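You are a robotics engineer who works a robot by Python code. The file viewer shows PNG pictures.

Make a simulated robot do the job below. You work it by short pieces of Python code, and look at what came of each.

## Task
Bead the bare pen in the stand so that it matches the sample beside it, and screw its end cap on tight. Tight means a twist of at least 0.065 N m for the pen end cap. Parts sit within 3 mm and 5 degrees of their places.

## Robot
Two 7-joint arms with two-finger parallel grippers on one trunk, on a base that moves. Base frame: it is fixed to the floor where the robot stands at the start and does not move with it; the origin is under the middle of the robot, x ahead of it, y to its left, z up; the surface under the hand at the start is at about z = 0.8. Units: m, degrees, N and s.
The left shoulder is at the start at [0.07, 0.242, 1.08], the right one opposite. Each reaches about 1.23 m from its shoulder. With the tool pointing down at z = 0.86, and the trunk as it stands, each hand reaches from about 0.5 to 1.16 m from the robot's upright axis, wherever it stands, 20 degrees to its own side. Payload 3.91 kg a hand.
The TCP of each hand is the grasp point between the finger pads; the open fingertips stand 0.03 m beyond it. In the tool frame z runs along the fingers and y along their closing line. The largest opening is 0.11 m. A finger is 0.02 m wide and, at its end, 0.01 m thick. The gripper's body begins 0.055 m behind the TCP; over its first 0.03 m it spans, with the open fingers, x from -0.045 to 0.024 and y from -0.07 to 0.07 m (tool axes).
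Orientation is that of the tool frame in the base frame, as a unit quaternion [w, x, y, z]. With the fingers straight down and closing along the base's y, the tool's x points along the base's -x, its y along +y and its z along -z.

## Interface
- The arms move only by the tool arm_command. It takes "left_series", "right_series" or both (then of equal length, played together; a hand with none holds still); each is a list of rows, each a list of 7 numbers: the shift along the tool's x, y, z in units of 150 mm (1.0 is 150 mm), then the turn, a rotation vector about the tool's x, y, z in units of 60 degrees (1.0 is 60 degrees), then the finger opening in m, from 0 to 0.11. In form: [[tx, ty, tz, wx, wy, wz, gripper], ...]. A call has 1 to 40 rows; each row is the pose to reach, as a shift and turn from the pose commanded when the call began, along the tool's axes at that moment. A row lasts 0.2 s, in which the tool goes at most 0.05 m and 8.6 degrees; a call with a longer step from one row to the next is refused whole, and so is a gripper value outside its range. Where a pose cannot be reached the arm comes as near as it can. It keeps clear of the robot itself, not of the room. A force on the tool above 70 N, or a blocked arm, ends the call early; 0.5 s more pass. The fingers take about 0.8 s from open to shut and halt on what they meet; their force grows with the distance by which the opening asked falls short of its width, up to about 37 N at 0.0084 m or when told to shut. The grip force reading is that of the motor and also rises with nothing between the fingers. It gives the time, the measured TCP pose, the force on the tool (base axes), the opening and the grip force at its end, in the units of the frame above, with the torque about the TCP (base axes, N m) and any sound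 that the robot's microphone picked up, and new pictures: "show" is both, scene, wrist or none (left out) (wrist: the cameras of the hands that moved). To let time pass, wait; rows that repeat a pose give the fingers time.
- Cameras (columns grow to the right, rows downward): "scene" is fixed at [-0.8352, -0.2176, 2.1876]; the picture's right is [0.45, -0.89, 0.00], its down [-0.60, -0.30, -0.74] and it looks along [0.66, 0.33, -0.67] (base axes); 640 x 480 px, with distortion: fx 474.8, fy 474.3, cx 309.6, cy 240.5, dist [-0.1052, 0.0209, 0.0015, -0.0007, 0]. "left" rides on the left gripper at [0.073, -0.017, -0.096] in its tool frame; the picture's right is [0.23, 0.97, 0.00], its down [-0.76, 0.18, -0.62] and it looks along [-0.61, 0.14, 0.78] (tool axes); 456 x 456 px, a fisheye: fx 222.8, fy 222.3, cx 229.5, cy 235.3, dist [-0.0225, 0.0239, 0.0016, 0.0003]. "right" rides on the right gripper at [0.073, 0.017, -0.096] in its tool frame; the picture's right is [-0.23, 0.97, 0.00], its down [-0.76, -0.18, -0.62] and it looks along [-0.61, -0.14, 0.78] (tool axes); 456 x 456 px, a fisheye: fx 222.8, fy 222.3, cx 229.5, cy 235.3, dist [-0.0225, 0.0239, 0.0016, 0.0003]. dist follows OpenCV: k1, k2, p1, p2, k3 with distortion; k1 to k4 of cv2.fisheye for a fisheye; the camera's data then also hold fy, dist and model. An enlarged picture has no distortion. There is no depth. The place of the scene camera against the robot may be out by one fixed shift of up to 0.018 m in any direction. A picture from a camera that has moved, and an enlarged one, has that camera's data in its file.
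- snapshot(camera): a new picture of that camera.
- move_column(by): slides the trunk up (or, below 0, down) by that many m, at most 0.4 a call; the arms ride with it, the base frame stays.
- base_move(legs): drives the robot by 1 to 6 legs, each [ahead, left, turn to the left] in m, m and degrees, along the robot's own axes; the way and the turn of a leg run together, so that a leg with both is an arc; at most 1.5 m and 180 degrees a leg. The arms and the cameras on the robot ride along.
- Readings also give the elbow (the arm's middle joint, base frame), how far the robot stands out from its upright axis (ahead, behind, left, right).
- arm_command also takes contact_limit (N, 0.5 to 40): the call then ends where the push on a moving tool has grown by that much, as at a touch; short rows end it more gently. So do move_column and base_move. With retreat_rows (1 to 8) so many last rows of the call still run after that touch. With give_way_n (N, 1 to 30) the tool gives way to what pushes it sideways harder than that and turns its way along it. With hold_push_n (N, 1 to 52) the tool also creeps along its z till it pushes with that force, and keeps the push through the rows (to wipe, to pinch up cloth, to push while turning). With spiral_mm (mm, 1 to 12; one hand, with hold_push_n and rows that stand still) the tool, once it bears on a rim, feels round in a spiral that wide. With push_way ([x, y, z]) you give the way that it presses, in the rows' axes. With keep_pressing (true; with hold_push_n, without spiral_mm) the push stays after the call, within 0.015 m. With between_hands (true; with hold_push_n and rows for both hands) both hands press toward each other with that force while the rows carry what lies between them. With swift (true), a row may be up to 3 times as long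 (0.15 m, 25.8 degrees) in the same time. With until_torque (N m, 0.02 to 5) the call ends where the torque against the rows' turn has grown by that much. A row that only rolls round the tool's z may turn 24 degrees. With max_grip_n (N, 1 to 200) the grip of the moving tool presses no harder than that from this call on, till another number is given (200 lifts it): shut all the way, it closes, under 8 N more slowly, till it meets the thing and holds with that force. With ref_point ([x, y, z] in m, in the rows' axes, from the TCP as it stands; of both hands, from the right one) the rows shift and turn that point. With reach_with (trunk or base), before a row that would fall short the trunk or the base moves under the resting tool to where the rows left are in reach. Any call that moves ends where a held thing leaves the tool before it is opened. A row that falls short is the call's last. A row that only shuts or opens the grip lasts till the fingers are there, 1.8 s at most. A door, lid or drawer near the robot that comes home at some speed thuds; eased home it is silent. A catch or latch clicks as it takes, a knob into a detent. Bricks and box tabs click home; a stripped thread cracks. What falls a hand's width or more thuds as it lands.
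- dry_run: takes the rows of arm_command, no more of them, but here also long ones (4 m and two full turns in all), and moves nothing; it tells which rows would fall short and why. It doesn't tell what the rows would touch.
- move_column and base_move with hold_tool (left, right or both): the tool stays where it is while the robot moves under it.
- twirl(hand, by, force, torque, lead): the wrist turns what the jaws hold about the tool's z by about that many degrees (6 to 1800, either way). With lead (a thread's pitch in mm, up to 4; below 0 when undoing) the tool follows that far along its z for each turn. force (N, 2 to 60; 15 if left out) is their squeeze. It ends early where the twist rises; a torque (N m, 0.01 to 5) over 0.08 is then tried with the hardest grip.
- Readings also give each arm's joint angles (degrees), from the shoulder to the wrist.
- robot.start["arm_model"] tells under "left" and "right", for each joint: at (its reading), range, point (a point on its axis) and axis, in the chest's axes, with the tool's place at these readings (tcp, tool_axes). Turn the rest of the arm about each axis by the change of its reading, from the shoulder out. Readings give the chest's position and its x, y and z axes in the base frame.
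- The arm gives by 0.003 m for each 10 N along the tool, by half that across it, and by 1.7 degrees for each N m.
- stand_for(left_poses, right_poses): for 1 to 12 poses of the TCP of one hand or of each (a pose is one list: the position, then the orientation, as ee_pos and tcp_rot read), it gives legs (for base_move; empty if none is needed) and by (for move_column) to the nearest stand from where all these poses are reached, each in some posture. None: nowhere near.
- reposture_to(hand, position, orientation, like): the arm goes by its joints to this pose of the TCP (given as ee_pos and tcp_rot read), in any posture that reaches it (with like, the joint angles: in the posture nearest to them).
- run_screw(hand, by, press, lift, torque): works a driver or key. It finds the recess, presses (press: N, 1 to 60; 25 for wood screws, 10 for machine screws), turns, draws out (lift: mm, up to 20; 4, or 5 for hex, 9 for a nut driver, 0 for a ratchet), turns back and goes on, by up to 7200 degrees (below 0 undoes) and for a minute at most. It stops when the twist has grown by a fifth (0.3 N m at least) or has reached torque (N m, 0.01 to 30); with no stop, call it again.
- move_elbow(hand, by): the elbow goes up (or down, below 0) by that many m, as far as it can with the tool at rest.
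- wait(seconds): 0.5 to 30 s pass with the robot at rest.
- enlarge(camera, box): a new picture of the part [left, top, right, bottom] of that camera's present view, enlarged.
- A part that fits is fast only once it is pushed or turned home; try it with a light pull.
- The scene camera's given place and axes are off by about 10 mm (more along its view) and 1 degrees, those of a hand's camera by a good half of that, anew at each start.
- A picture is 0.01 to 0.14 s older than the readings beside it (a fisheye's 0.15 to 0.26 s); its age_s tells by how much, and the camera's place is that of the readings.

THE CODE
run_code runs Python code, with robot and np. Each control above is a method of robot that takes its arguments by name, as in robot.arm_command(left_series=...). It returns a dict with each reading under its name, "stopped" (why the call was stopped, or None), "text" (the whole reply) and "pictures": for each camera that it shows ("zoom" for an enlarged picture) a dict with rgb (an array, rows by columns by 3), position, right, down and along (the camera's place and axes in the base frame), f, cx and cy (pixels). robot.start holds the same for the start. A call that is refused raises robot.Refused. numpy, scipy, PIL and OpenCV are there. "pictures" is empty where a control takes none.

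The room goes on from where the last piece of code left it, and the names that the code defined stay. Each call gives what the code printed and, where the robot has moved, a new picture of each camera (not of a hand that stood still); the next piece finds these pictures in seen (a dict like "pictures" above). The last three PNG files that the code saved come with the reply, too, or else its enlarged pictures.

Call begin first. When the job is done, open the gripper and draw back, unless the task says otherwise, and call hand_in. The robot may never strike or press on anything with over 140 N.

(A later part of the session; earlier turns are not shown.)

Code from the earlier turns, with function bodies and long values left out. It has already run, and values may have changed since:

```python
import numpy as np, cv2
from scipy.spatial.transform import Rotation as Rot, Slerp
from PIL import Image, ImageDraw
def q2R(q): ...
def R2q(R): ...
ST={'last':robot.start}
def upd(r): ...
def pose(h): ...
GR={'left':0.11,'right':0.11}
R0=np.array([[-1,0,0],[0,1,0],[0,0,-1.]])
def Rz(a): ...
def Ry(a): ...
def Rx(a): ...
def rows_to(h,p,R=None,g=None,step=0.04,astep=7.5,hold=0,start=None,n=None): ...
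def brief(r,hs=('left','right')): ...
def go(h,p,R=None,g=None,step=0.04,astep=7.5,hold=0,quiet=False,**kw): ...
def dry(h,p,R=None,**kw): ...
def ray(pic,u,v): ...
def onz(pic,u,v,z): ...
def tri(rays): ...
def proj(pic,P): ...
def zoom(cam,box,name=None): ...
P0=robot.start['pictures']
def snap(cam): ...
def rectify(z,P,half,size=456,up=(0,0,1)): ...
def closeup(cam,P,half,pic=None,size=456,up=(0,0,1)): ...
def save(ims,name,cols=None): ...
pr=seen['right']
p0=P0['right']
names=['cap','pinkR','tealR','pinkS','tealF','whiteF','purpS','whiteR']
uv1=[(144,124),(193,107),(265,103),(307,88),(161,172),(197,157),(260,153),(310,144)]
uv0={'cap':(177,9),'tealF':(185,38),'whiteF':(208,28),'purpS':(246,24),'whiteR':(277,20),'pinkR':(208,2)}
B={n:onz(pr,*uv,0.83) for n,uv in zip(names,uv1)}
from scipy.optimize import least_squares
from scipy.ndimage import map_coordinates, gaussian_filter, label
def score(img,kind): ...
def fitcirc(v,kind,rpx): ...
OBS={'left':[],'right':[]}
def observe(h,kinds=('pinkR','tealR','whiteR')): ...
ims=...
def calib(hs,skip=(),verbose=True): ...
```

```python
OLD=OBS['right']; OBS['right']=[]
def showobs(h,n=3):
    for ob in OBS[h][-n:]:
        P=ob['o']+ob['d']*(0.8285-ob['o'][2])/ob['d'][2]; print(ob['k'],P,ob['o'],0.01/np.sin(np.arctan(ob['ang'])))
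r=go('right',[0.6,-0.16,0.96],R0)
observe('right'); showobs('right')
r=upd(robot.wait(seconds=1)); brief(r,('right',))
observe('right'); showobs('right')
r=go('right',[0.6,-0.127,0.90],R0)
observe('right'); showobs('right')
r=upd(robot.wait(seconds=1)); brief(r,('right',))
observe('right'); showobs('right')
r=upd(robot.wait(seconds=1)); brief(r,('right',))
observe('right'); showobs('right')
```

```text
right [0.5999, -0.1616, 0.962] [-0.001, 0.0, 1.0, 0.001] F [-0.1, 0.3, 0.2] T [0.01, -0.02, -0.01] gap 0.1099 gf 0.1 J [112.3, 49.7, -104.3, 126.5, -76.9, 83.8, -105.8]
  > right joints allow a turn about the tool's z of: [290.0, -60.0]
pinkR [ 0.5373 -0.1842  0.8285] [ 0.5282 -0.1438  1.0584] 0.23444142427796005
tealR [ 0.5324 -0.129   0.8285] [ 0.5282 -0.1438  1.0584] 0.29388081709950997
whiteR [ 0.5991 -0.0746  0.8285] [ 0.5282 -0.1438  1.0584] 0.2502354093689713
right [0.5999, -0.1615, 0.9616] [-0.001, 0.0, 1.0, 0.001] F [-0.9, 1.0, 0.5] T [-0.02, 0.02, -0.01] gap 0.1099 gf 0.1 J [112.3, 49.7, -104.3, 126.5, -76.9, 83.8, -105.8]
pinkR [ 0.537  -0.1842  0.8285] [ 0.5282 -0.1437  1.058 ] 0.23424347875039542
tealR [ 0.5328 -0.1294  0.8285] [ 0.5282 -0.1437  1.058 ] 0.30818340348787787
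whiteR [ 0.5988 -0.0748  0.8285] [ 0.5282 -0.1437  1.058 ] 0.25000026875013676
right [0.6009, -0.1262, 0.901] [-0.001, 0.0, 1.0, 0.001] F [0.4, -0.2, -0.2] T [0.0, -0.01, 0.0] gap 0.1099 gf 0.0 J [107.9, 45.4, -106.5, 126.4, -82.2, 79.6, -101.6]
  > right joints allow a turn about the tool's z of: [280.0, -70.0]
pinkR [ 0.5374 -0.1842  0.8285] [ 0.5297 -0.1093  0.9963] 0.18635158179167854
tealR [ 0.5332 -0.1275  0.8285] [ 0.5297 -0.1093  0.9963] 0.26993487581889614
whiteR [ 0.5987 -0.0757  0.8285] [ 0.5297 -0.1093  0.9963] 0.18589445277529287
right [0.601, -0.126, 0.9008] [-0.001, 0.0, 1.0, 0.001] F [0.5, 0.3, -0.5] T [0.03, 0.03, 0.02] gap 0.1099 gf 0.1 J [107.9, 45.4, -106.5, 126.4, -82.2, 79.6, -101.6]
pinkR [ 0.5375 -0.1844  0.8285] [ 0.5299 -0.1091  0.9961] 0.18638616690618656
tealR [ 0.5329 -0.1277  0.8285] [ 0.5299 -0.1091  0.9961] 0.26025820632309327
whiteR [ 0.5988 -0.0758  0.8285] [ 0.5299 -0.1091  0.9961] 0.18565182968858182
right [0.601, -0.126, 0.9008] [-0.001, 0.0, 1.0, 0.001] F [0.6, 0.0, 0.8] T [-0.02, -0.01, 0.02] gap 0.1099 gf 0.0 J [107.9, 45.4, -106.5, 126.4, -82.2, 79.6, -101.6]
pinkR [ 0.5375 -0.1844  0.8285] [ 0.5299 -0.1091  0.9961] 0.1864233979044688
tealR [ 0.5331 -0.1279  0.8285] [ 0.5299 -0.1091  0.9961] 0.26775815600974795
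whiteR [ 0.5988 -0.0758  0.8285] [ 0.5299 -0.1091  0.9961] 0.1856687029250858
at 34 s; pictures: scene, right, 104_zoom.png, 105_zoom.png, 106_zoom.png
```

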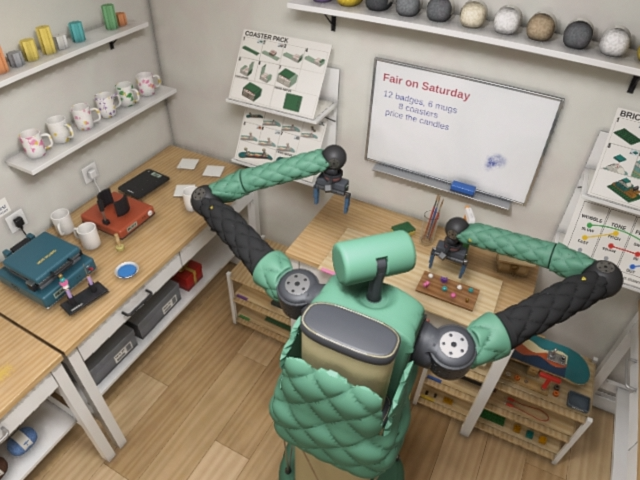

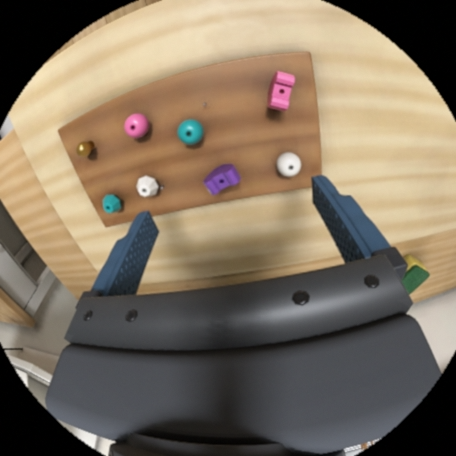

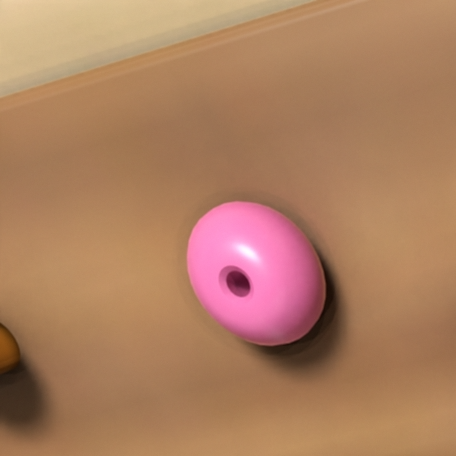

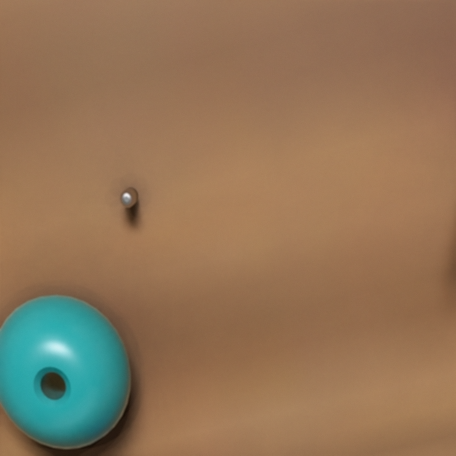

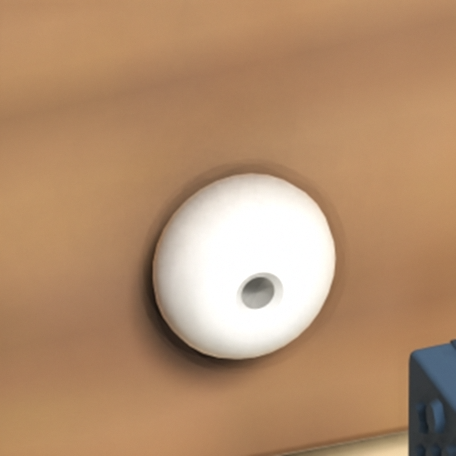

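```python
pic=snap('right')
B['tealR']=onz(pic,190,132,0.8285); print(B['tealR'])
for k in ('pinkR','whiteR'): B[k][2]=0.8285
ims=[]
for i in range(3):
    ims+=observe('right'); showobs('right'); upd(robot.wait(seconds=2))
for ob in OLD:
    P=ob['o']+ob['d']*(0.8285-ob['o'][2])/ob['d'][2]
    p,R=ob['pose']
    print(ob['k'],P,R.T@(ob['o']-p))
save(ims,'a.png',3)
```

```text
[ 0.556  -0.1454  0.8285]
pinkR [ 0.5375 -0.1844  0.8285] [ 0.5299 -0.1091  0.9961] 0.18610954171823568
tealR [ 0.5561 -0.145   0.8285] [ 0.5299 -0.1091  0.9961] 0.17664573987734786
whiteR [ 0.5988 -0.0758  0.8285] [ 0.5299 -0.1091  0.9961] 0.18562690303988866
pinkR [ 0.5375 -0.1844  0.8285] [ 0.5299 -0.1091  0.9961] 0.18612407959155988
tealR [ 0.5561 -0.145   0.8285] [ 0.5299 -0.1091  0.9961] 0.17668057667905648
whiteR [ 0.5988 -0.0758  0.8285] [ 0.5299 -0.1091  0.9961] 0.18566013506567292
pinkR [ 0.5376 -0.1843  0.8285] [ 0.5299 -0.1091  0.9961] 0.186076071832665
tealR [ 0.5561 -0.145   0.8285] [ 0.5299 -0.1091  0.9961] 0.17663511543689026
whiteR [ 0.5988 -0.0758  0.8285] [ 0.5299 -0.1091  0.9961] 0.18562009385184813
pinkR [ 0.5367 -0.1858  0.8285] [ 0.0725  0.0166 -0.0937]
tealR [ 0.5489 -0.1167  0.8285] [ 0.0725  0.0166 -0.0937]
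whiteR [ 0.5981 -0.0769  0.8285] [ 0.0725  0.0166 -0.0937]
pinkR [ 0.5379 -0.1794  0.8285] [ 0.0709  0.0161 -0.0955]
tealR [ 0.5499 -0.1122  0.8285] [ 0.0709  0.0161 -0.0955]
whiteR [ 0.598  -0.0734  0.8285] [ 0.0709  0.0161 -0.0955]
pinkR [ 0.5371 -0.1856  0.8285] [ 0.0719  0.0171 -0.0959]
tealR [ 0.5482 -0.1159  0.8285] [ 0.0719  0.0171 -0.0959]
whiteR [ 0.5969 -0.0751  0.8285] [ 0.0719  0.0171 -0.0959]
pinkR [ 0.535  -0.1814  0.8285] [ 0.0717  0.0171 -0.0931]
tealR [ 0.5503 -0.1139  0.8285] [ 0.0717  0.0171 -0.0931]
whiteR [ 0.6009 -0.0772  0.8285] [ 0.0717  0.0171 -0.0931]
pinkR [ 0.5354 -0.1844  0.8285] [ 0.0739  0.0177 -0.096 ]
tealR [ 0.5487 -0.1155  0.8285] [ 0.0739  0.0177 -0.096 ]
whiteR [ 0.5981 -0.0769  0.8285] [ 0.0739  0.0177 -0.096 ]
tealR [ 0.5495 -0.1159  0.8285] [ 0.071   0.0177 -0.0954]
whiteR [ 0.5986 -0.0764  0.8285] [ 0.071   0.0177 -0.0954]
pinkR [ 0.537  -0.1852  0.8285] [ 0.0723  0.0164 -0.0946]
tealR [ 0.5491 -0.116   0.8285] [ 0.0723  0.0164 -0.0946]
whiteR [ 0.5982 -0.0764  0.8285] [ 0.0723  0.0164 -0.0946]
pinkR [ 0.5369 -0.1868  0.8285] [ 0.0728  0.0155 -0.0942]
tealR [ 0.5491 -0.1179  0.8285] [ 0.0728  0.0155 -0.0942]
whiteR [ 0.5983 -0.0783  0.8285] [ 0.0728  0.0155 -0.0942]
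pinkR [ 0.5372 -0.1858  0.8285] [ 0.0727  0.0161 -0.0937]
tealR [ 0.5494 -0.1173  0.8285] [ 0.0727  0.0161 -0.0937]
whiteR [ 0.5985 -0.0777  0.8285] [ 0.0727  0.0161 -0.0937]
pinkR [ 0.538  -0.1852  0.8285] [ 0.071   0.0145 -0.096 ]
tealR [ 0.5503 -0.1162  0.8285] [ 0.071   0.0145 -0.096 ]
whiteR [ 0.5994 -0.0764  0.8285] [ 0.071   0.0145 -0.096 ]
pinkR [ 0.5327 -0.1866  0.8285] [ 0.0705  0.017  -0.0949]
tealR [ 0.5444 -0.1168  0.8285] [ 0.0705  0.017  -0.0949]
whiteR [ 0.5926 -0.0773  0.8285] [ 0.0705  0.017  -0.0949]
pinkR [ 0.5367 -0.1847  0.8285] [ 0.0727  0.0157 -0.0951]
tealR [ 0.5494 -0.1158  0.8285] [ 0.0727  0.0157 -0.0951]
whiteR [ 0.5991 -0.076   0.8285] [ 0.0727  0.0157 -0.0951]
at 40 s; pictures: scene, a.png
```

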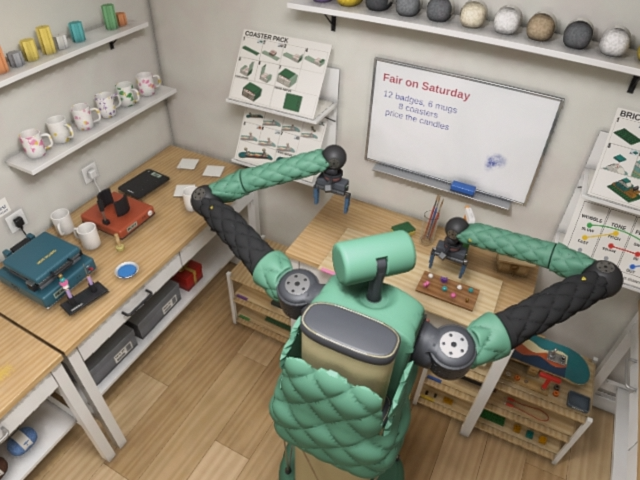

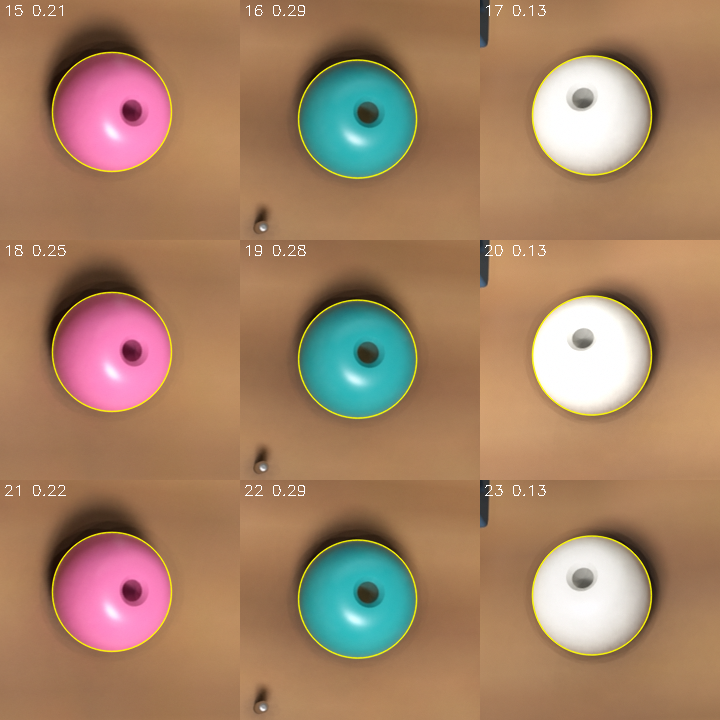

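```python
CMD={}
def sync(h): CMD[h]=pose(h)
sync('left'); sync('right')
def apply_row(h,row):
    p,R=CMD[h]; CMD[h]=(p+R@(np.array(row[:3])*0.15), R@Rot.from_rotvec(np.array(row[3:6])*60,degrees=True).as_matrix())
def go(h,p=None,R=None,g=None,step=0.04,astep=7.5,hold=0,quiet=False,settle=0,n=None,**kw):
    if p is None: p=CMD[h][0]
    rows=rows_to(h,p,R,g,step,astep,hold,start=CMD[h],n=n)
    if g is not None: GR[h]=g
    r=upd(robot.arm_command(**{h+'_series':rows},**kw))
    if r.get('stopped') or 'short' in r['text'] or kw.get('hold_push_n') or kw.get('give_way_n'): sync(h); print('(resync)')
    else: apply_row(h,rows[-1])
    if not quiet or r.get('stopped'): brief(r,(h,))
    if settle: upd(robot.wait(seconds=settle))
    return r
def dry(h,p,R=None,**kw):
    r=robot.dry_run(**{h+'_series':rows_to(h,p,R,start=CMD[h],**kw)}); print(r['text']); return r
OBS['right']=[]; ims=[]
views=[([0.60,-0.13,0.91],R0),([0.58,-0.13,0.92],Rz(45)@R0),([0.56,-0.13,0.92],Rz(-45)@R0),([0.54,-0.13,0.92],Rz(-90)@R0),
([0.55,-0.15,0.93],Rx(25)@Rz(-90)@R0),([0.55,-0.10,0.94],Rx(-25)@Rz(-60)@R0),([0.60,-0.13,0.93],Rx(-25)@R0),([0.57,-0.13,0.92],Ry(-30)@R0),([0.60,-0.13,0.93],Rx(25)@R0),([0.55,-0.13,0.94],Ry(20)@R0),([0.53,-0.13,0.91],R0),([0.56,-0.13,0.99],R0)]
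for p,R in views:
    r=go('right',p,R,quiet=True); a=np.array(r['right_ee_pos']); upd(robot.wait(seconds=1)); n0=len(OBS['right']); ims+=observe('right')
    for ob in OBS['right'][n0:]: ob['cmd']=CMD['right']
    pp,RR=pose('right'); ob=OBS['right'][-1]
    print('read-cmd',(a-p)*1000,(pp-p)*1000,Rot.from_matrix(RR@R.T).as_rotvec(degrees=True),'mount',RR.T@(ob['o']-pp)*1000)
s=calib(['right'])
save(ims,'a.png',9)
```

```text
read-cmd [-1.4  0.5 -0.6] [-0.9  0.4 -0.5] [-0.2292 -0.1146  0.1146] mount [ 71.4766  15.8604 -95.8071]
read-cmd [-3.2 -0.6 -2.2] [-3.2 -0.6 -2.2] [-0.3177 -0.1316 -0.0776] mount [ 70.5321  16.4784 -97.0314]
read-cmd [-0.9 -0.3 -1.2] [-0.9 -0.6 -1.5] [-0.4492 -0.186   0.3332] mount [ 72.486   16.4493 -95.4248]
read-cmd [-2.6  0.4 -0.5] [-1.3  1.2 -0.8] [-0.081  -0.2431  0.1621] mount [ 71.2189  17.1024 -94.4296]
read-cmd [-2.3 -0.1 -1. ] [-2.2 -0.2 -0.9] [-0.4257 -0.1492  0.2989] mount [ 71.8461  18.2357 -94.0977]
read-cmd [-3.5  0.1 -2.8] [-3.4 -0.3 -2.6] [-0.4191 -0.0739  0.2642] mount [ 71.0941  18.7122 -96.2904]
read-cmd [-2.5 -0.7  0.1] [-2.8 -0.5  0.3] [-0.1819 -0.3108  0.1863] mount [ 71.093   17.6258 -94.9064]
read-cmd [-3.6  0.5 -2.1] [-3.5  0.5 -2. ] [-0.3698 -0.2689  0.4943] mount [ 72.6611  16.9601 -94.6349]
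read-cmd [-1.5 -0.2 -0.5] [-1.9  0.2 -0.6] [-0.0419 -0.2238 -0.0496] mount [ 70.913   16.4926 -95.5406]
read-cmd [-2.4 -0.7 -1.6] [-2.3 -0.7 -1.6] [-0.0532 -0.1898  0.3585] mount [ 73.3939  17.4267 -94.006 ]
read-cmd [-3.   0.1 -2. ] [-3.1 -0.2 -2. ] [-0.2292 -0.2292  0.3438] mount [ 70.5304  15.6487 -94.1456]
read-cmd [-1.9 -1.3 -0.5] [-2.  -0.5 -0.8] [-0.3438 -0.2292  0.3438] mount [ 71.3222  16.966  -94.0884]
pts [[ 0.5366 -0.1854  0.8294]
 [ 0.5556 -0.1458  0.8283]
 [ 0.5982 -0.0761  0.8287]] R 0.009960424811148836
right dt mm [ 2.309   0.1214 -1.7398] drot deg [-0.0389 -0.6167 -0.4864] sd [0.7483 0.7063 0.7367] [0.1811 0.1802 0.1877]
rms 0.43936857279421393
[[ 0.29  0.59 -0.22  0.09]
 [ 0.26  0.59 -0.06  0.05]
 [-0.05  0.37  0.09  0.17]
 [-0.15 -0.49  0.06  0.4 ]
 [-0.35 -0.99 -0.17  0.32]
 [-0.64 -0.98 -0.76  0.45]
 [ 0.44  0.26 -0.16  0.1 ]
 [ 0.56  0.42 -0.08 -0.1 ]
 [ 0.5   0.32  0.23 -0.08]
 [-0.43 -0.22  0.19  0.07]
 [-0.19 -0.02  0.01  0.05]
 [-0.3  -0.25 -0.02 -0.04]
 [-0.32 -0.24  0.06 -0.11]
 [-0.02 -0.23 -0.02 -0.2 ]
 [-0.02  0.03 -0.04 -0.27]
 [-0.2   0.34 -0.47  0.09]
 [-0.19  0.63 -0.66  0.03]
 [-0.4   0.23 -0.32  0.09]
 [-0.07 -0.35  0.2   0.01]
 [ 0.04 -0.21  0.08 -0.07]
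 [ 0.06 -0.43  0.02 -0.1 ]
 [ 1.11 -0.04  0.71  0.  ]
 [ 0.69 -0.05  0.55 -0.17]
 [ 0.68 -0.02  0.76  0.16]
 [-1.28  0.13 -0.13  0.24]
 [-1.43 -0.21 -0.27  0.1 ]
 [-1.69  0.05 -0.66  0.18]
 [ 1.38  0.04  0.18 -0.01]
 [ 1.43 -0.02  0.32 -0.12]
 [ 1.42 -0.19  0.56  0.17]
 [ 0.12  0.13  0.05 -0.45]
 [-0.08  0.25 -0.05 -0.78]
 [ 0.13  0.54  0.26 -0.18]
 [-0.06 -0.01 -0.09  0.01]
 [-0.07 -0.11 -0.09 -0.39]
 [-0.01 -0.07 -0.09 -0.02]]
at 72 s; pictures: scene, right
```

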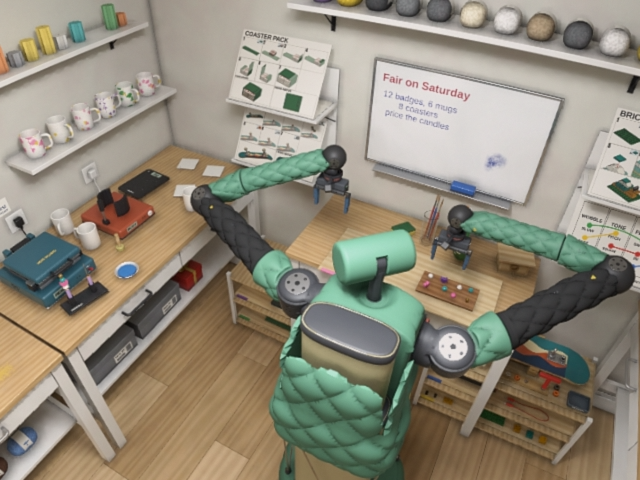

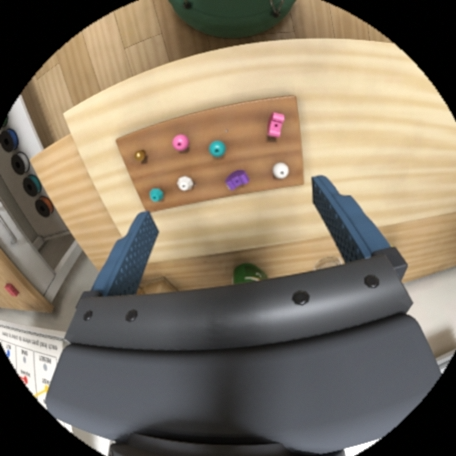

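```python
import copy
RAW=copy.deepcopy(OBS['right'])
Cm=Rot.from_matrix([ob['pose'][1].T@ob['C'] for ob in RAW]).mean().as_matrix()
tm=np.mean([ob['pose'][1].T@(ob['o']-ob['pose'][0]) for ob in RAW],0); print(Cm,tm)
for key in ('cmd','pose'):
    OBS['tmp']=[]
    for ob in RAW:
        p,R=ob[key]; o=dict(ob); o['C']=R@Cm; o['o']=p+R@tm; o['d']=o['C']@ob['C'].T@ob['d']; OBS['tmp'].append(o)
    s2=calib(['tmp'],verbose=False); print(key,np.sqrt(np.mean(s2.fun**2)),s2.x[:10],s2.x[10:13]*1000,np.degrees(s2.x[13:])); print(np.round(s2.fun.reshape(-1,3,4).mean(1),2))
for ob in RAW[::3]:
    p,R=ob['cmd']; Rc=ob['C']@Cm.T; print((ob['o']-Rc@tm-p)*1000,Rot.from_matrix(Rc@R.T).as_rotvec(degrees=True))
```

```text
[[-0.2282 -0.7619 -0.6062]
 [ 0.9736 -0.1785 -0.1421]
 [-0.     -0.6227  0.7825]] [ 0.0715  0.017  -0.095 ]
cmd 0.3718327604630973 [ 0.5373 -0.184   0.8314  0.5564 -0.1447  0.8306  0.5991 -0.0757  0.8313  0.0099] [ 2.595  -0.4416 -1.9245] [ 0.0221 -0.7673 -0.3972]
[[ 1.64  0.04  0.38 -0.26]
 [-0.18  0.1  -0.05  0.1 ]
 [ 0.26 -0.68  0.31 -0.01]
 [ 0.11  0.31 -0.12 -0.07]
 [-0.01 -0.02 -0.03  0.04]
 [-0.22  0.03 -0.14  0.08]
 [-0.04 -0.21  0.13 -0.39]
 [-0.43  0.36 -0.35 -0.12]
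 [-0.15  0.04 -0.04  0.05]
 [-0.64  0.27 -0.19  0.15]
 [ 0.11 -0.47  0.13 -0.04]
 [ 0.71 -0.05  0.14  0.19]]
pose 0.39321261063369267 [ 0.5349 -0.1861  0.8287  0.5545 -0.1462  0.828   0.5978 -0.0759  0.8292  0.0101] [-0.1051  2.1942 -3.3804] [ 0.5191 -0.3205  0.1975]
[[ 0.32 -0.15  0.08  0.03]
 [ 0.36  0.23  0.19 -0.  ]
 [-0.88  0.17 -0.21 -0.19]
 [-0.53 -0.72  0.2   0.41]
 [ 0.66  0.13 -0.04  0.07]
 [ 0.9   0.22  0.05 -0.11]
 [-0.25  0.22 -0.21  0.27]
 [ 0.19  0.13  0.1   0.05]
 [-0.34 -0.64 -0.13 -0.02]
 [-1.22  0.53 -0.27 -0.17]
 [ 0.02 -0.39  0.1  -0.21]
 [ 0.09 -0.05 -0.01 -0.02]]
[-0.7901 -0.6274  0.2791] [-0.1834 -0.1304  0.1393]
[-2.0194 -0.3178 -0.1681] [-0.3379 -0.1763 -0.1168]
[-2.0912 -0.3483 -1.1548] [-0.4568 -0.1181  0.3068]
[-0.9367  0.8272 -1.4117] [-0.0874 -0.3037  0.285 ]
[-0.9837  0.6162 -1.6464] [-0.372  -0.1663  0.16  ]
[-1.6797  0.7019 -1.7142] [-0.3843 -0.095   0.2595]
[-2.471   0.0948 -0.2502] [-0.0794 -0.2522  0.1383]
[-4.1874  0.4437 -2.7338] [-0.41   -0.3538  0.5062]
[-1.1959 -0.6009 -0.3293] [-0.1539 -0.2751 -0.0056]
[-4.3945 -0.4977 -1.916 ] [-0.1774 -0.179   0.4095]
[-1.9872 -1.6847 -2.7963] [-0.2794 -0.2867  0.2993]
[-1.7845 -0.329  -1.7789] [-0.2337 -0.2221  0.3597]
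at 72 s; pictures: none, as the robot has not moved
```

```python
def Rmean(Rs): return Rot.from_matrix(Rs).mean().as_matrix()
def ortho(M):
    U,_,Vt=np.linalg.svd(M); return U@Vt
NOM={'right':(tm,Cm)}
Ml=np.diag([1,-1,1.]); NOM['left']=(Ml@tm, Ml@Cm@np.diag([-1,1,1.]))
print(NOM['left'])
OBS['fz']=[]
for ob in RAW:
    p,R=ob['pose']; o=dict(ob); o['C']=Rmean([R@Cm,ob['C']]); o['o']=(p+R@tm+ob['o'])/2; o['d']=o['C']@ob['C'].T@ob['d']; OBS['fz'].append(o)
s2=calib(['fz'],verbose=False); print(np.sqrt(np.mean(s2.fun**2)),s2.x[:10],s2.x[10:13]*1000,np.degrees(s2.x[13:]))
CAL={'right':s2.x[10:16].copy(),'left':np.zeros(6)}
def fix(pic,h):
    if h=='scene': return pic
    pic=dict(pic); p,R=pose(h); t,C0=NOM[h]
    C=Rmean([R@C0,ortho(np.stack([pic['right'],pic['down'],pic['along']],1))]); o=(p+R@t+pic['position'])/2
    Rt=C@C0.T; pic['tool']=(o-Rt@t,Rt); pic['raw']=(o,C)
    c=CAL[h]; o=o+C@c[:3]; C=C@Rot.from_rotvec(c[3:]).as_matrix()
    pic.update(position=o,right=C[:,0],down=C[:,1],along=C[:,2]); return pic
def snap(cam): return fix(robot.snapshot(camera=cam)['pictures'][cam],cam)
def zoom(cam,box,name=None):
    z=fix(robot.enlarge(camera=cam,box=[int(round(b)) for b in box])['pictures']['zoom'],cam)
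    if name: Image.fromarray(z['rgb']).save(name)
    return z
for k in B: B[k][2]=0.8285
V={}
go('right',[0.53,-0.20,0.895],Ry(-35)@R0,settle=1)
pic=snap('right')
V['a']={k:closeup('right',B[k],0.02,pic) for k in ('whiteF','cap','tealR','pinkS')}
go('right',[0.53,-0.10,0.895],Ry(-35)@R0,settle=1)
pic=snap('right')
V['b']={k:closeup('right',B[k],0.02,pic) for k in ('whiteF','cap','tealR','pinkS')}
save(list(V['a'].values())+list(V['b'].values()),'a.png',4)
```

```text
(array([ 0.0715, -0.017 , -0.095 ]), array([[ 0.2282, -0.7619, -0.6062],
       [ 0.9736,  0.1785,  0.1421],
       [ 0.    , -0.6227,  0.7825]]))
0.2603978785182566 [ 0.5357 -0.1857  0.8291  0.5549 -0.1459  0.8282  0.598  -0.0759  0.8291  0.01  ] [ 1.0582  1.1236 -2.714 ] [ 0.2377 -0.4434 -0.1391]
(resync)
right [0.5355, -0.1781, 0.9235] [0.208, -0.002, 0.978, -0.002] F [0.2, -0.1, 0.4] T [0.03, -0.02, -0.01] gap 0.1099 gf 0.1 J [114.1, 55.0, -110.7, 144.7, -107.4, 78.2, -88.7]
  > right hand out of reach, approached as far as the arm can: row 4 (row 4: joint 4 at its end (1 is at the shoulder); short by 0.015 m and 4.0 degrees)
  > right joints allow a turn about the tool's z of: [260.0, -80.0]
(resync)
right [0.538, -0.1693, 0.9198] [0.214, -0.001, 0.977, -0.001] F [-0.2, 0.7, 0.9] T [0.0, -0.02, 0.02] gap 0.1099 gf 0.1 J [113.4, 53.7, -110.5, 144.6, -108.7, 78.3, -87.0]
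  > right hand out of reach, approached as far as the arm can: row 1 (row 1: joint 4 at its end (1 is at the shoulder); short by 0.018 m and 3.0 degrees)
  > right joints allow a turn about the tool's z of: [260.0, -90.0]
at 76 s; pictures: scene, right, a.png
```

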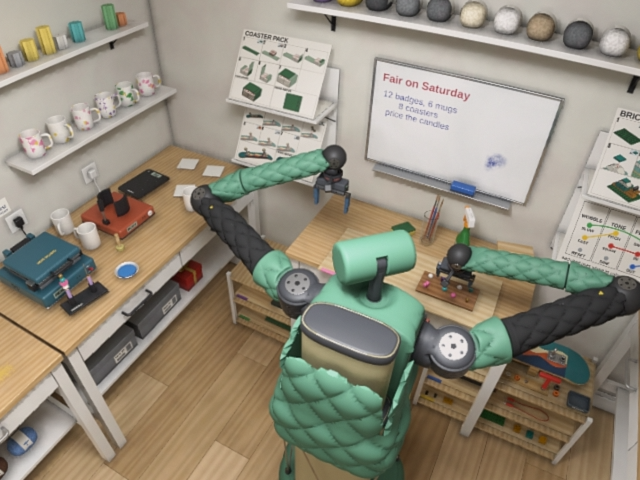

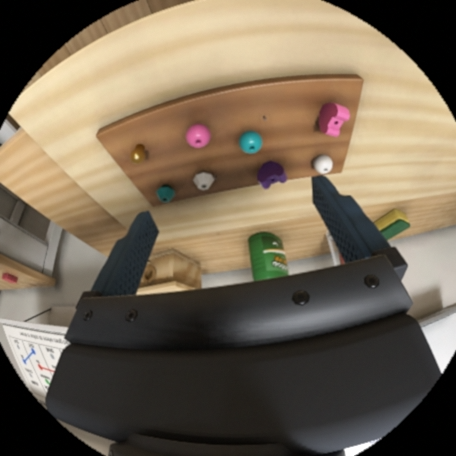

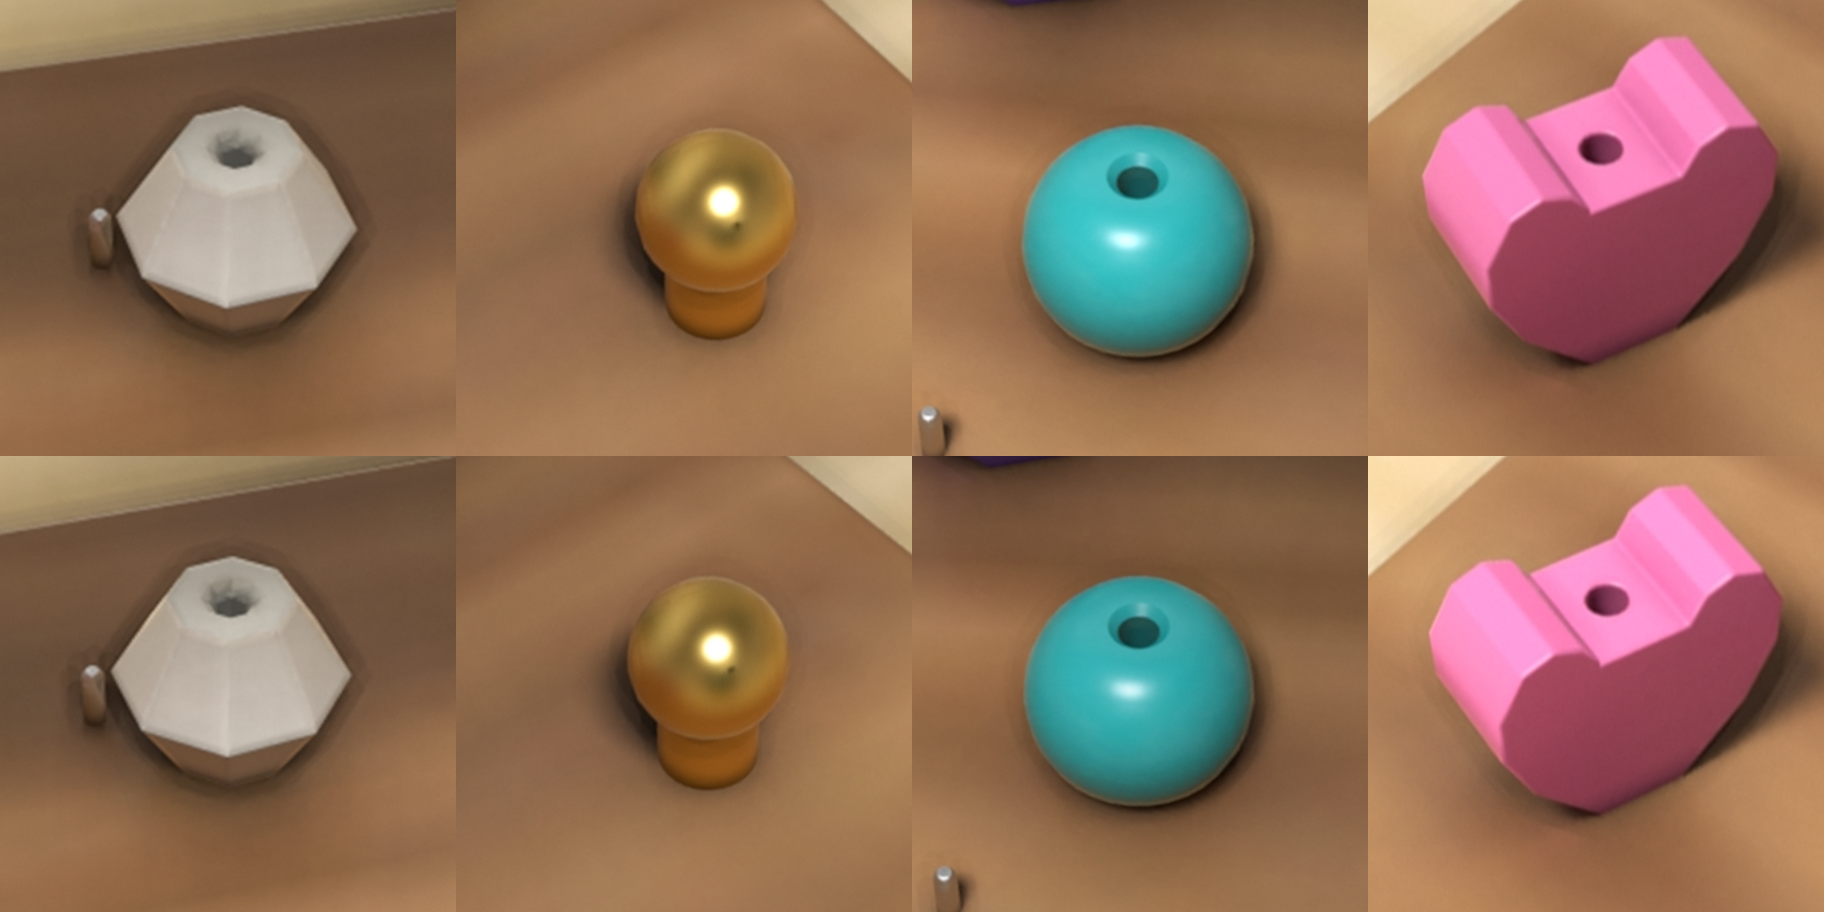

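```python
go('right',[0.64,-0.22,0.905],R0,settle=1)
pic=snap('right')
V['c']={k:closeup('right',B[k],0.02,pic,up=(1,0,0)) for k in ('whiteF','cap','tealR','pinkS')}
go('right',[0.62,-0.11,0.905],R0,settle=1)
pic=snap('right')
V['d']={k:closeup('right',B[k],0.02,pic,up=(1,0,0)) for k in ('whiteF','cap','tealR','pinkS')}
save(list(V['c'].values())+list(V['d'].values()),'a.png',4)
```

```text
right [0.6396, -0.2197, 0.9064] [-0.002, -0.003, 1.0, 0.002] F [-0.4, 0.4, 0.4] T [0.0, -0.03, -0.04] gap 0.1099 gf 0.0 J [110.8, 53.7, -110.5, 122.9, -81.8, 80.2, -114.0]
  > right joints allow a turn about the tool's z of: [290.0, -50.0]
right [0.6197, -0.1081, 0.9055] [0.001, -0.002, 1.0, 0.0] F [-0.3, 0.1, 0.8] T [0.05, 0.0, -0.02] gap 0.1099 gf 0.0 J [109.7, 42.4, -108.6, 123.5, -81.1, 77.7, -102.3]
  > right joints allow a turn about the tool's z of: [290.0, -70.0]
at 80 s; pictures: scene, right, a.png
```

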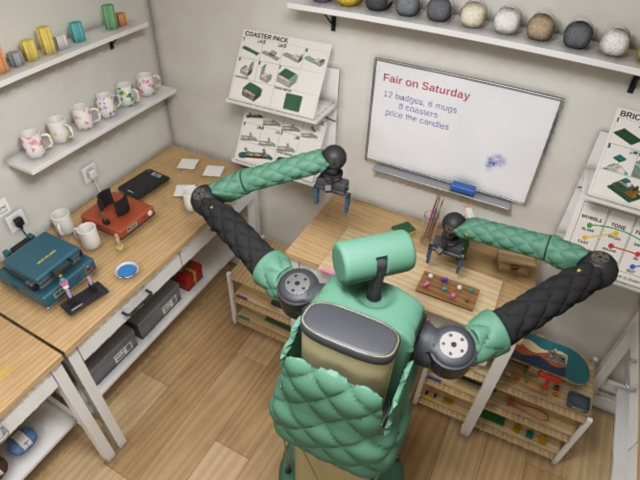

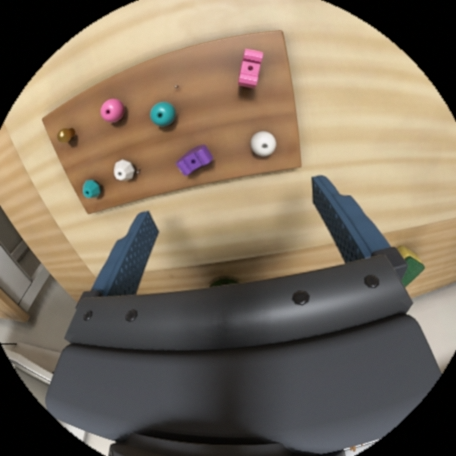

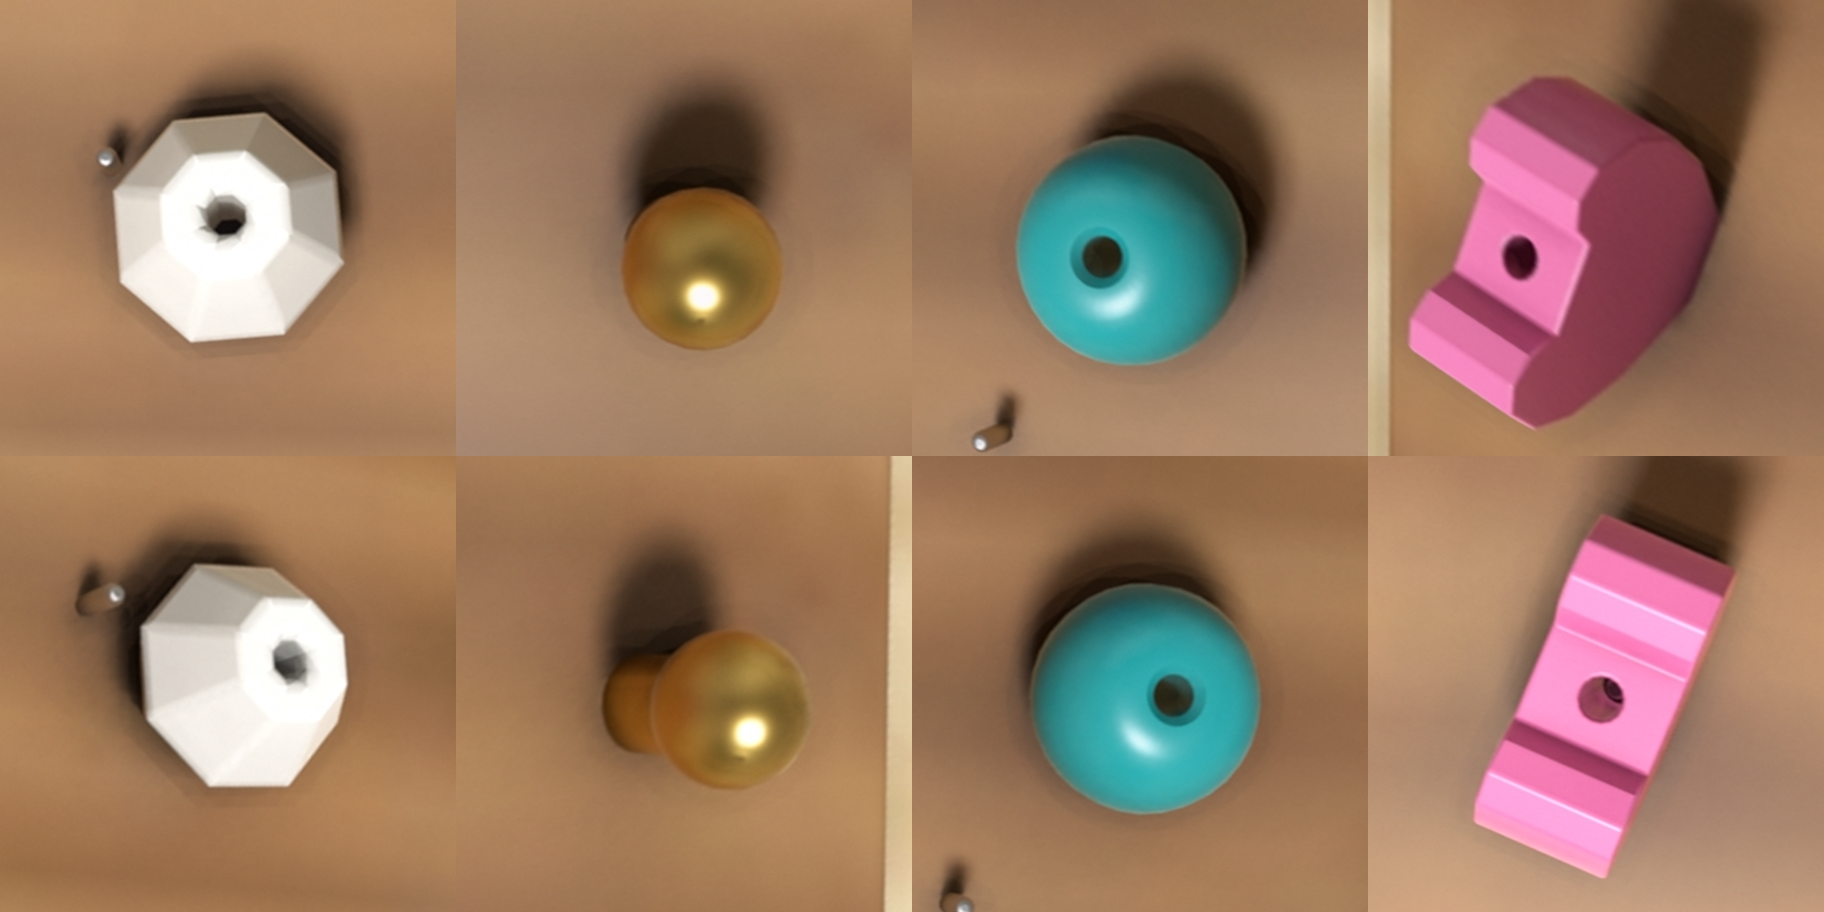

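```python
def T(k,**pts):
    col=['whiteF','cap','tealR','pinkS'].index(k)
    rays=[ray(V[v][k],u-456*col,w-(456 if v in 'bd' else 0)) for v,(u,w) in pts.items()]
    p,e=tri(rays); return p,np.round(np.array(e)*1000,2)
print('white top hole',T('whiteF',a=(236,149),b=(231,598),c=(226,216),d=(292,660)))
print('white corner (-x,+y)',T('whiteF',a=(142,277),c=(121,282),d=(146,720)))
print('white corner (-x,+y2)',T('whiteF',a=(227,307),c=(191,342),d=(210,786)))
print('white corner (-x,-y2)',T('whiteF',a=(316,288),c=(285,334),d=(290,786)))
print('pin top',T('whiteF',a=(100,214),b=(92,671),c=(106,158),d=(116,595)))
print('pin base',T('whiteF',a=(101,260),b=(94,718),d=(86,605)))
print('cap ball',T('cap',a=(716,209),b=(708,657),c=(702,268),d=(729,709)))
print('cap base',T('cap',a=(715,303),b=(708,753),d=(644,704)))
print('teal',T('tealR',a=(1138,241),b=(1138,690),c=(1131,250),d=(1145,698)))
print('teal top',T('tealR',a=(1137,175),b=(1138,625),c=(1099,258),d=(1176,695)))
print('heart hole',T('pinkS',a=(1601,149),b=(1607,600),c=(1520,258),d=(1601,699)))
print('heart notch -x,-y',T('pinkS',a=(1590,213),b=(1600,666),c=(1558,335),d=(1647,777)))
print('heart notch +x,-y',T('pinkS',a=(1684,175),b=(1690,624),c=(1588,243),d=(1690,680)))
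print('heart lobe top',T('pinkS',a=(1572,199),b=(1580,653),c=(1532,354),d=(1634,797)))
v=V['c']['whiteF']
cs=np.array([onz(v,u,w,0.828) for u,w in [(174,121),(264,113),(335,171),(343,262),(285,334),(191,342),(121,282),(114,191)]])
c=cs.mean(0); print(c,np.linalg.norm(cs-c,axis=1),np.degrees(np.arctan2(*(cs-c)[:,[1,0]].T)))
```

```text
white top hole (array([ 0.5888, -0.1972,  0.838 ]), array([0.46, 0.18, 0.38, 0.44]))
white corner (-x,+y) (array([ 0.5842, -0.1879,  0.8292]), array([0.38, 0.44, 0.51]))
white corner (-x,+y2) (array([ 0.5789, -0.1941,  0.8294]), array([0.45, 0.51, 0.58]))
white corner (-x,-y2) (array([ 0.5796, -0.2022,  0.8293]), array([0.44, 0.45, 0.65]))
pin top (array([ 0.5955, -0.1863,  0.8268]), array([0.49, 0.15, 0.39, 0.44]))
pin base (array([ 0.5962, -0.1866,  0.8203]), array([0.35, 0.33, 0.38]))
cap ball (array([ 0.5344, -0.2405,  0.8331]), array([0.59, 0.3 , 0.4 , 0.54]))
cap base (array([ 0.5345, -0.2411,  0.8203]), array([0.64, 0.49, 0.68]))
teal (array([ 0.5542, -0.1454,  0.8295]), array([0.49, 0.13, 0.43, 0.49]))
teal top (array([ 0.5542, -0.1454,  0.8382]), array([0.41, 0.08, 0.42, 0.5 ]))
heart hole (array([ 0.537 , -0.0747,  0.8408]), array([0.44, 0.24, 0.42, 0.4 ]))
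heart notch -x,-y (array([ 0.5308, -0.0785,  0.8407]), array([0.37, 0.24, 0.32, 0.27]))
heart notch +x,-y (array([ 0.5387, -0.082 ,  0.841 ]), array([0.41, 0.17, 0.42, 0.29]))
heart lobe top (array([ 0.5294, -0.0777,  0.843 ]), array([0.35, 0.15, 0.38, 0.26]))
[ 0.589  -0.1968  0.828 ] [0.0106 0.0106 0.0106 0.0105 0.0107 0.0107 0.0106 0.0106] [  27.0033  -17.3543  -62.4632 -107.4543 -152.39    162.2055  117.3614   72.4324]
at 80 s; pictures: none, as the robot has not moved
```

```python
B['whiteF']=np.array([0.5889,-0.197,0.829]); B['cap']=np.array([0.5344,-0.2405,0.8331]); B['tealR']=np.array([0.5545,-0.1456,0.829]); B['pinkS']=np.array([0.537,-0.0747,0.831])
Rw=Rz(50)@R0
dry('right',[0.5889,-0.197,0.89],Rw)
go('right',[0.5889,-0.197,0.89],Rw,g=0.02,hold=4,settle=1)
def toolpt(pic,t):
    p,R=pic['tool']; return p+R@np.array(t)
def draw(v,segs,col=(255,255,0),im=None):
    im=v['rgb'].copy() if im is None else im
    for s in segs:
        uv=proj(v,np.array(s))
        if len(uv)==1: cv2.circle(im,(int(uv[0,0]*16),int(uv[0,1]*16)),40,col,1,cv2.LINE_AA,4)
        else: cv2.polylines(im,[np.round(uv*16).astype(np.int32)],False,col,1,cv2.LINE_AA,4)
    return im
def fingers(pic,gap):
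    return [[toolpt(pic,[x,s*gap/2,z]) for x,z in [(0.01,0.0),(0.01,0.03),(-0.01,0.03),(-0.01,0.0)]] for s in(-1,1)]
pic=snap('right'); p,R=pic['tool']
v=closeup('right',toolpt(pic,[0,0,0.025]),0.03,pic,size=700,up=-R[:,2])
save([v['rgb'],draw(v,fingers(pic,ST['last']['right_finger_gap']))],'a.png')
```

```text
every row is in reach
right [0.5896, -0.1954, 0.893] [-0.001, -0.422, 0.906, 0.001] F [0.3, -0.2, 0.4] T [0.03, 0.03, 0.0] gap 0.0199 gf 0.1 J [108.2, 53.7, -108.6, 129.1, -84.2, 80.2, -156.7]
  > right joints allow a turn about the tool's z of: [330.0, -10.0]
at 83 s; pictures: scene, right, a.png
```

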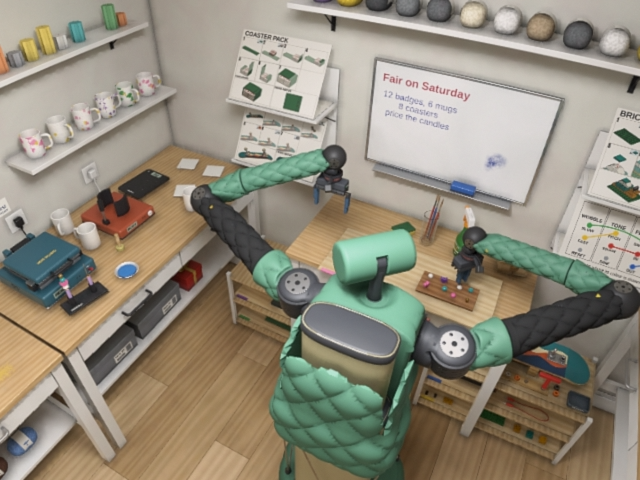

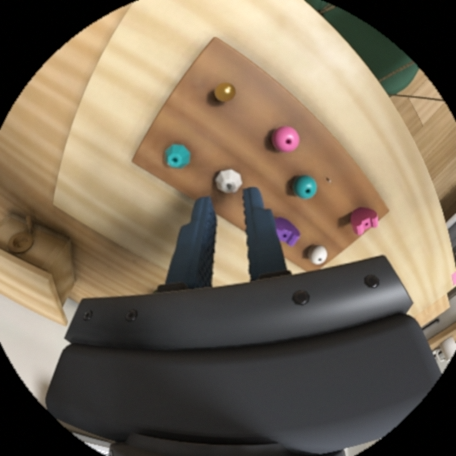

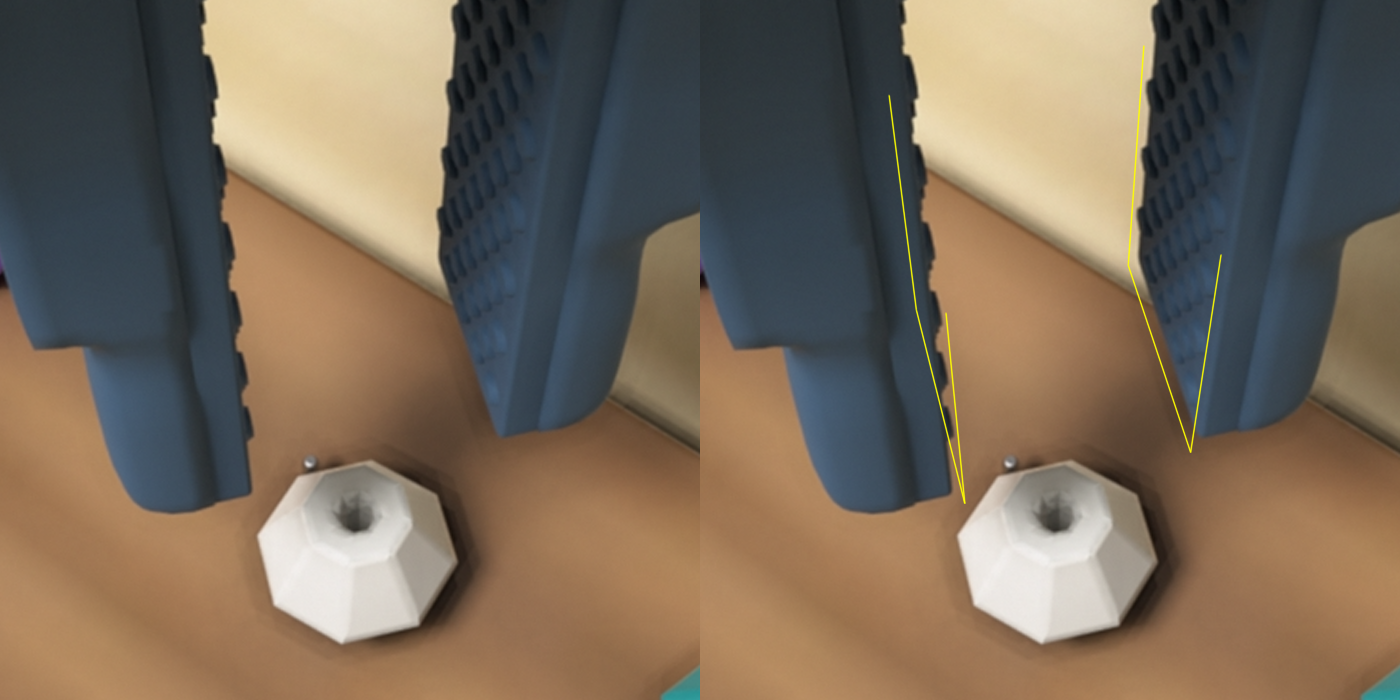

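```python
def refine(h,gain=0.7):
    pic=snap(h); p,R=pic['tool']; pc,Rc=CMD[h]
    dr=Rot.from_matrix(R@Rc.T).as_rotvec()
    CMD[h]=(pc+gain*(p-pc),Rot.from_rotvec(dr*gain).as_matrix()@Rc)
    print('  refine d(mm)',np.round((p-pc)*1000,1),'deg',np.round(np.degrees(dr),2))
    return pic
def handview(h,t=(0,0,0.025),half=0.025,size=600,pic=None):
    pic=pic or snap(h); p,R=pic['tool']
    v=closeup(h,toolpt(pic,t),half,pic,size=size,up=-R[:,2]); v['tool']=pic['tool']; return v
def circ(c,r,R=np.eye(3),n=48):
    a=np.linspace(0,2*np.pi,n+1); return np.array(c)+r*(np.outer(np.cos(a),R[:,0])+np.outer(np.sin(a),R[:,1]))
def octo(c,r,a0,R=np.eye(3)):
    a=np.radians(a0+45*np.arange(9)); return np.array(c)+r*(np.outer(np.cos(a),R[:,0])+np.outer(np.sin(a),R[:,1]))
refine('right')
go('right',[0.5889,-0.197,0.872],Rw,g=0.034,step=0.01,hold=2,settle=0.6)
refine('right',0.5)
v1=handview('right',(0,0,0.035)); i1=draw(v1,fingers(v1,0.034)+[octo(B['whiteF'],0.0105,27.4),circ(B['whiteF']+[0,0,0.009],0.0025)])
go('right',[0.5889,-0.197,0.8535],Rw,step=0.005,settle=0.6,contact_limit=4)
refine('right',0.5)
v2=handview('right'); i2=draw(v2,fingers(v2,0.034)+[octo(B['whiteF'],0.0105,27.4),circ(B['whiteF']+[0,0,0.009],0.0025)])
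print(v2['tool'][1].T@(B['whiteF']-v2['tool'][0]))
save([i1,i2],'a.png')
```

```text
refine d(mm) [1.1 1.2 2.6] deg [ 0.05  0.15 -0.06]
right [0.5878, -0.196, 0.8728] [0.0, -0.424, 0.906, -0.001] F [-0.2, 0.2, 0.4] T [-0.05, -0.01, -0.03] gap 0.034 gf 0.0 J [107.5, 53.6, -110.3, 129.5, -86.2, 78.8, -156.4]
  > right joints allow a turn about the tool's z of: [330.0, -10.0]
  refine d(mm) [-0.9 -0.3  0.8] deg [-0.14 -0.03  0.17]
right [0.5892, -0.1954, 0.8526] [-0.001, -0.424, 0.906, -0.001] F [-0.1, -0.6, 0.3] T [0.0, 0.0, 0.02] gap 0.034 gf 0.1 J [105.8, 53.3, -110.9, 129.2, -88.2, 77.9, -156.1]
  > right joints allow a turn about the tool's z of: [330.0, -10.0]
  refine d(mm) [ 0.4  1.1 -0.6] deg [-0.12  0.    0.22]
[ 0.001  -0.0004  0.0239]
at 87 s; pictures: scene, right, a.png
```

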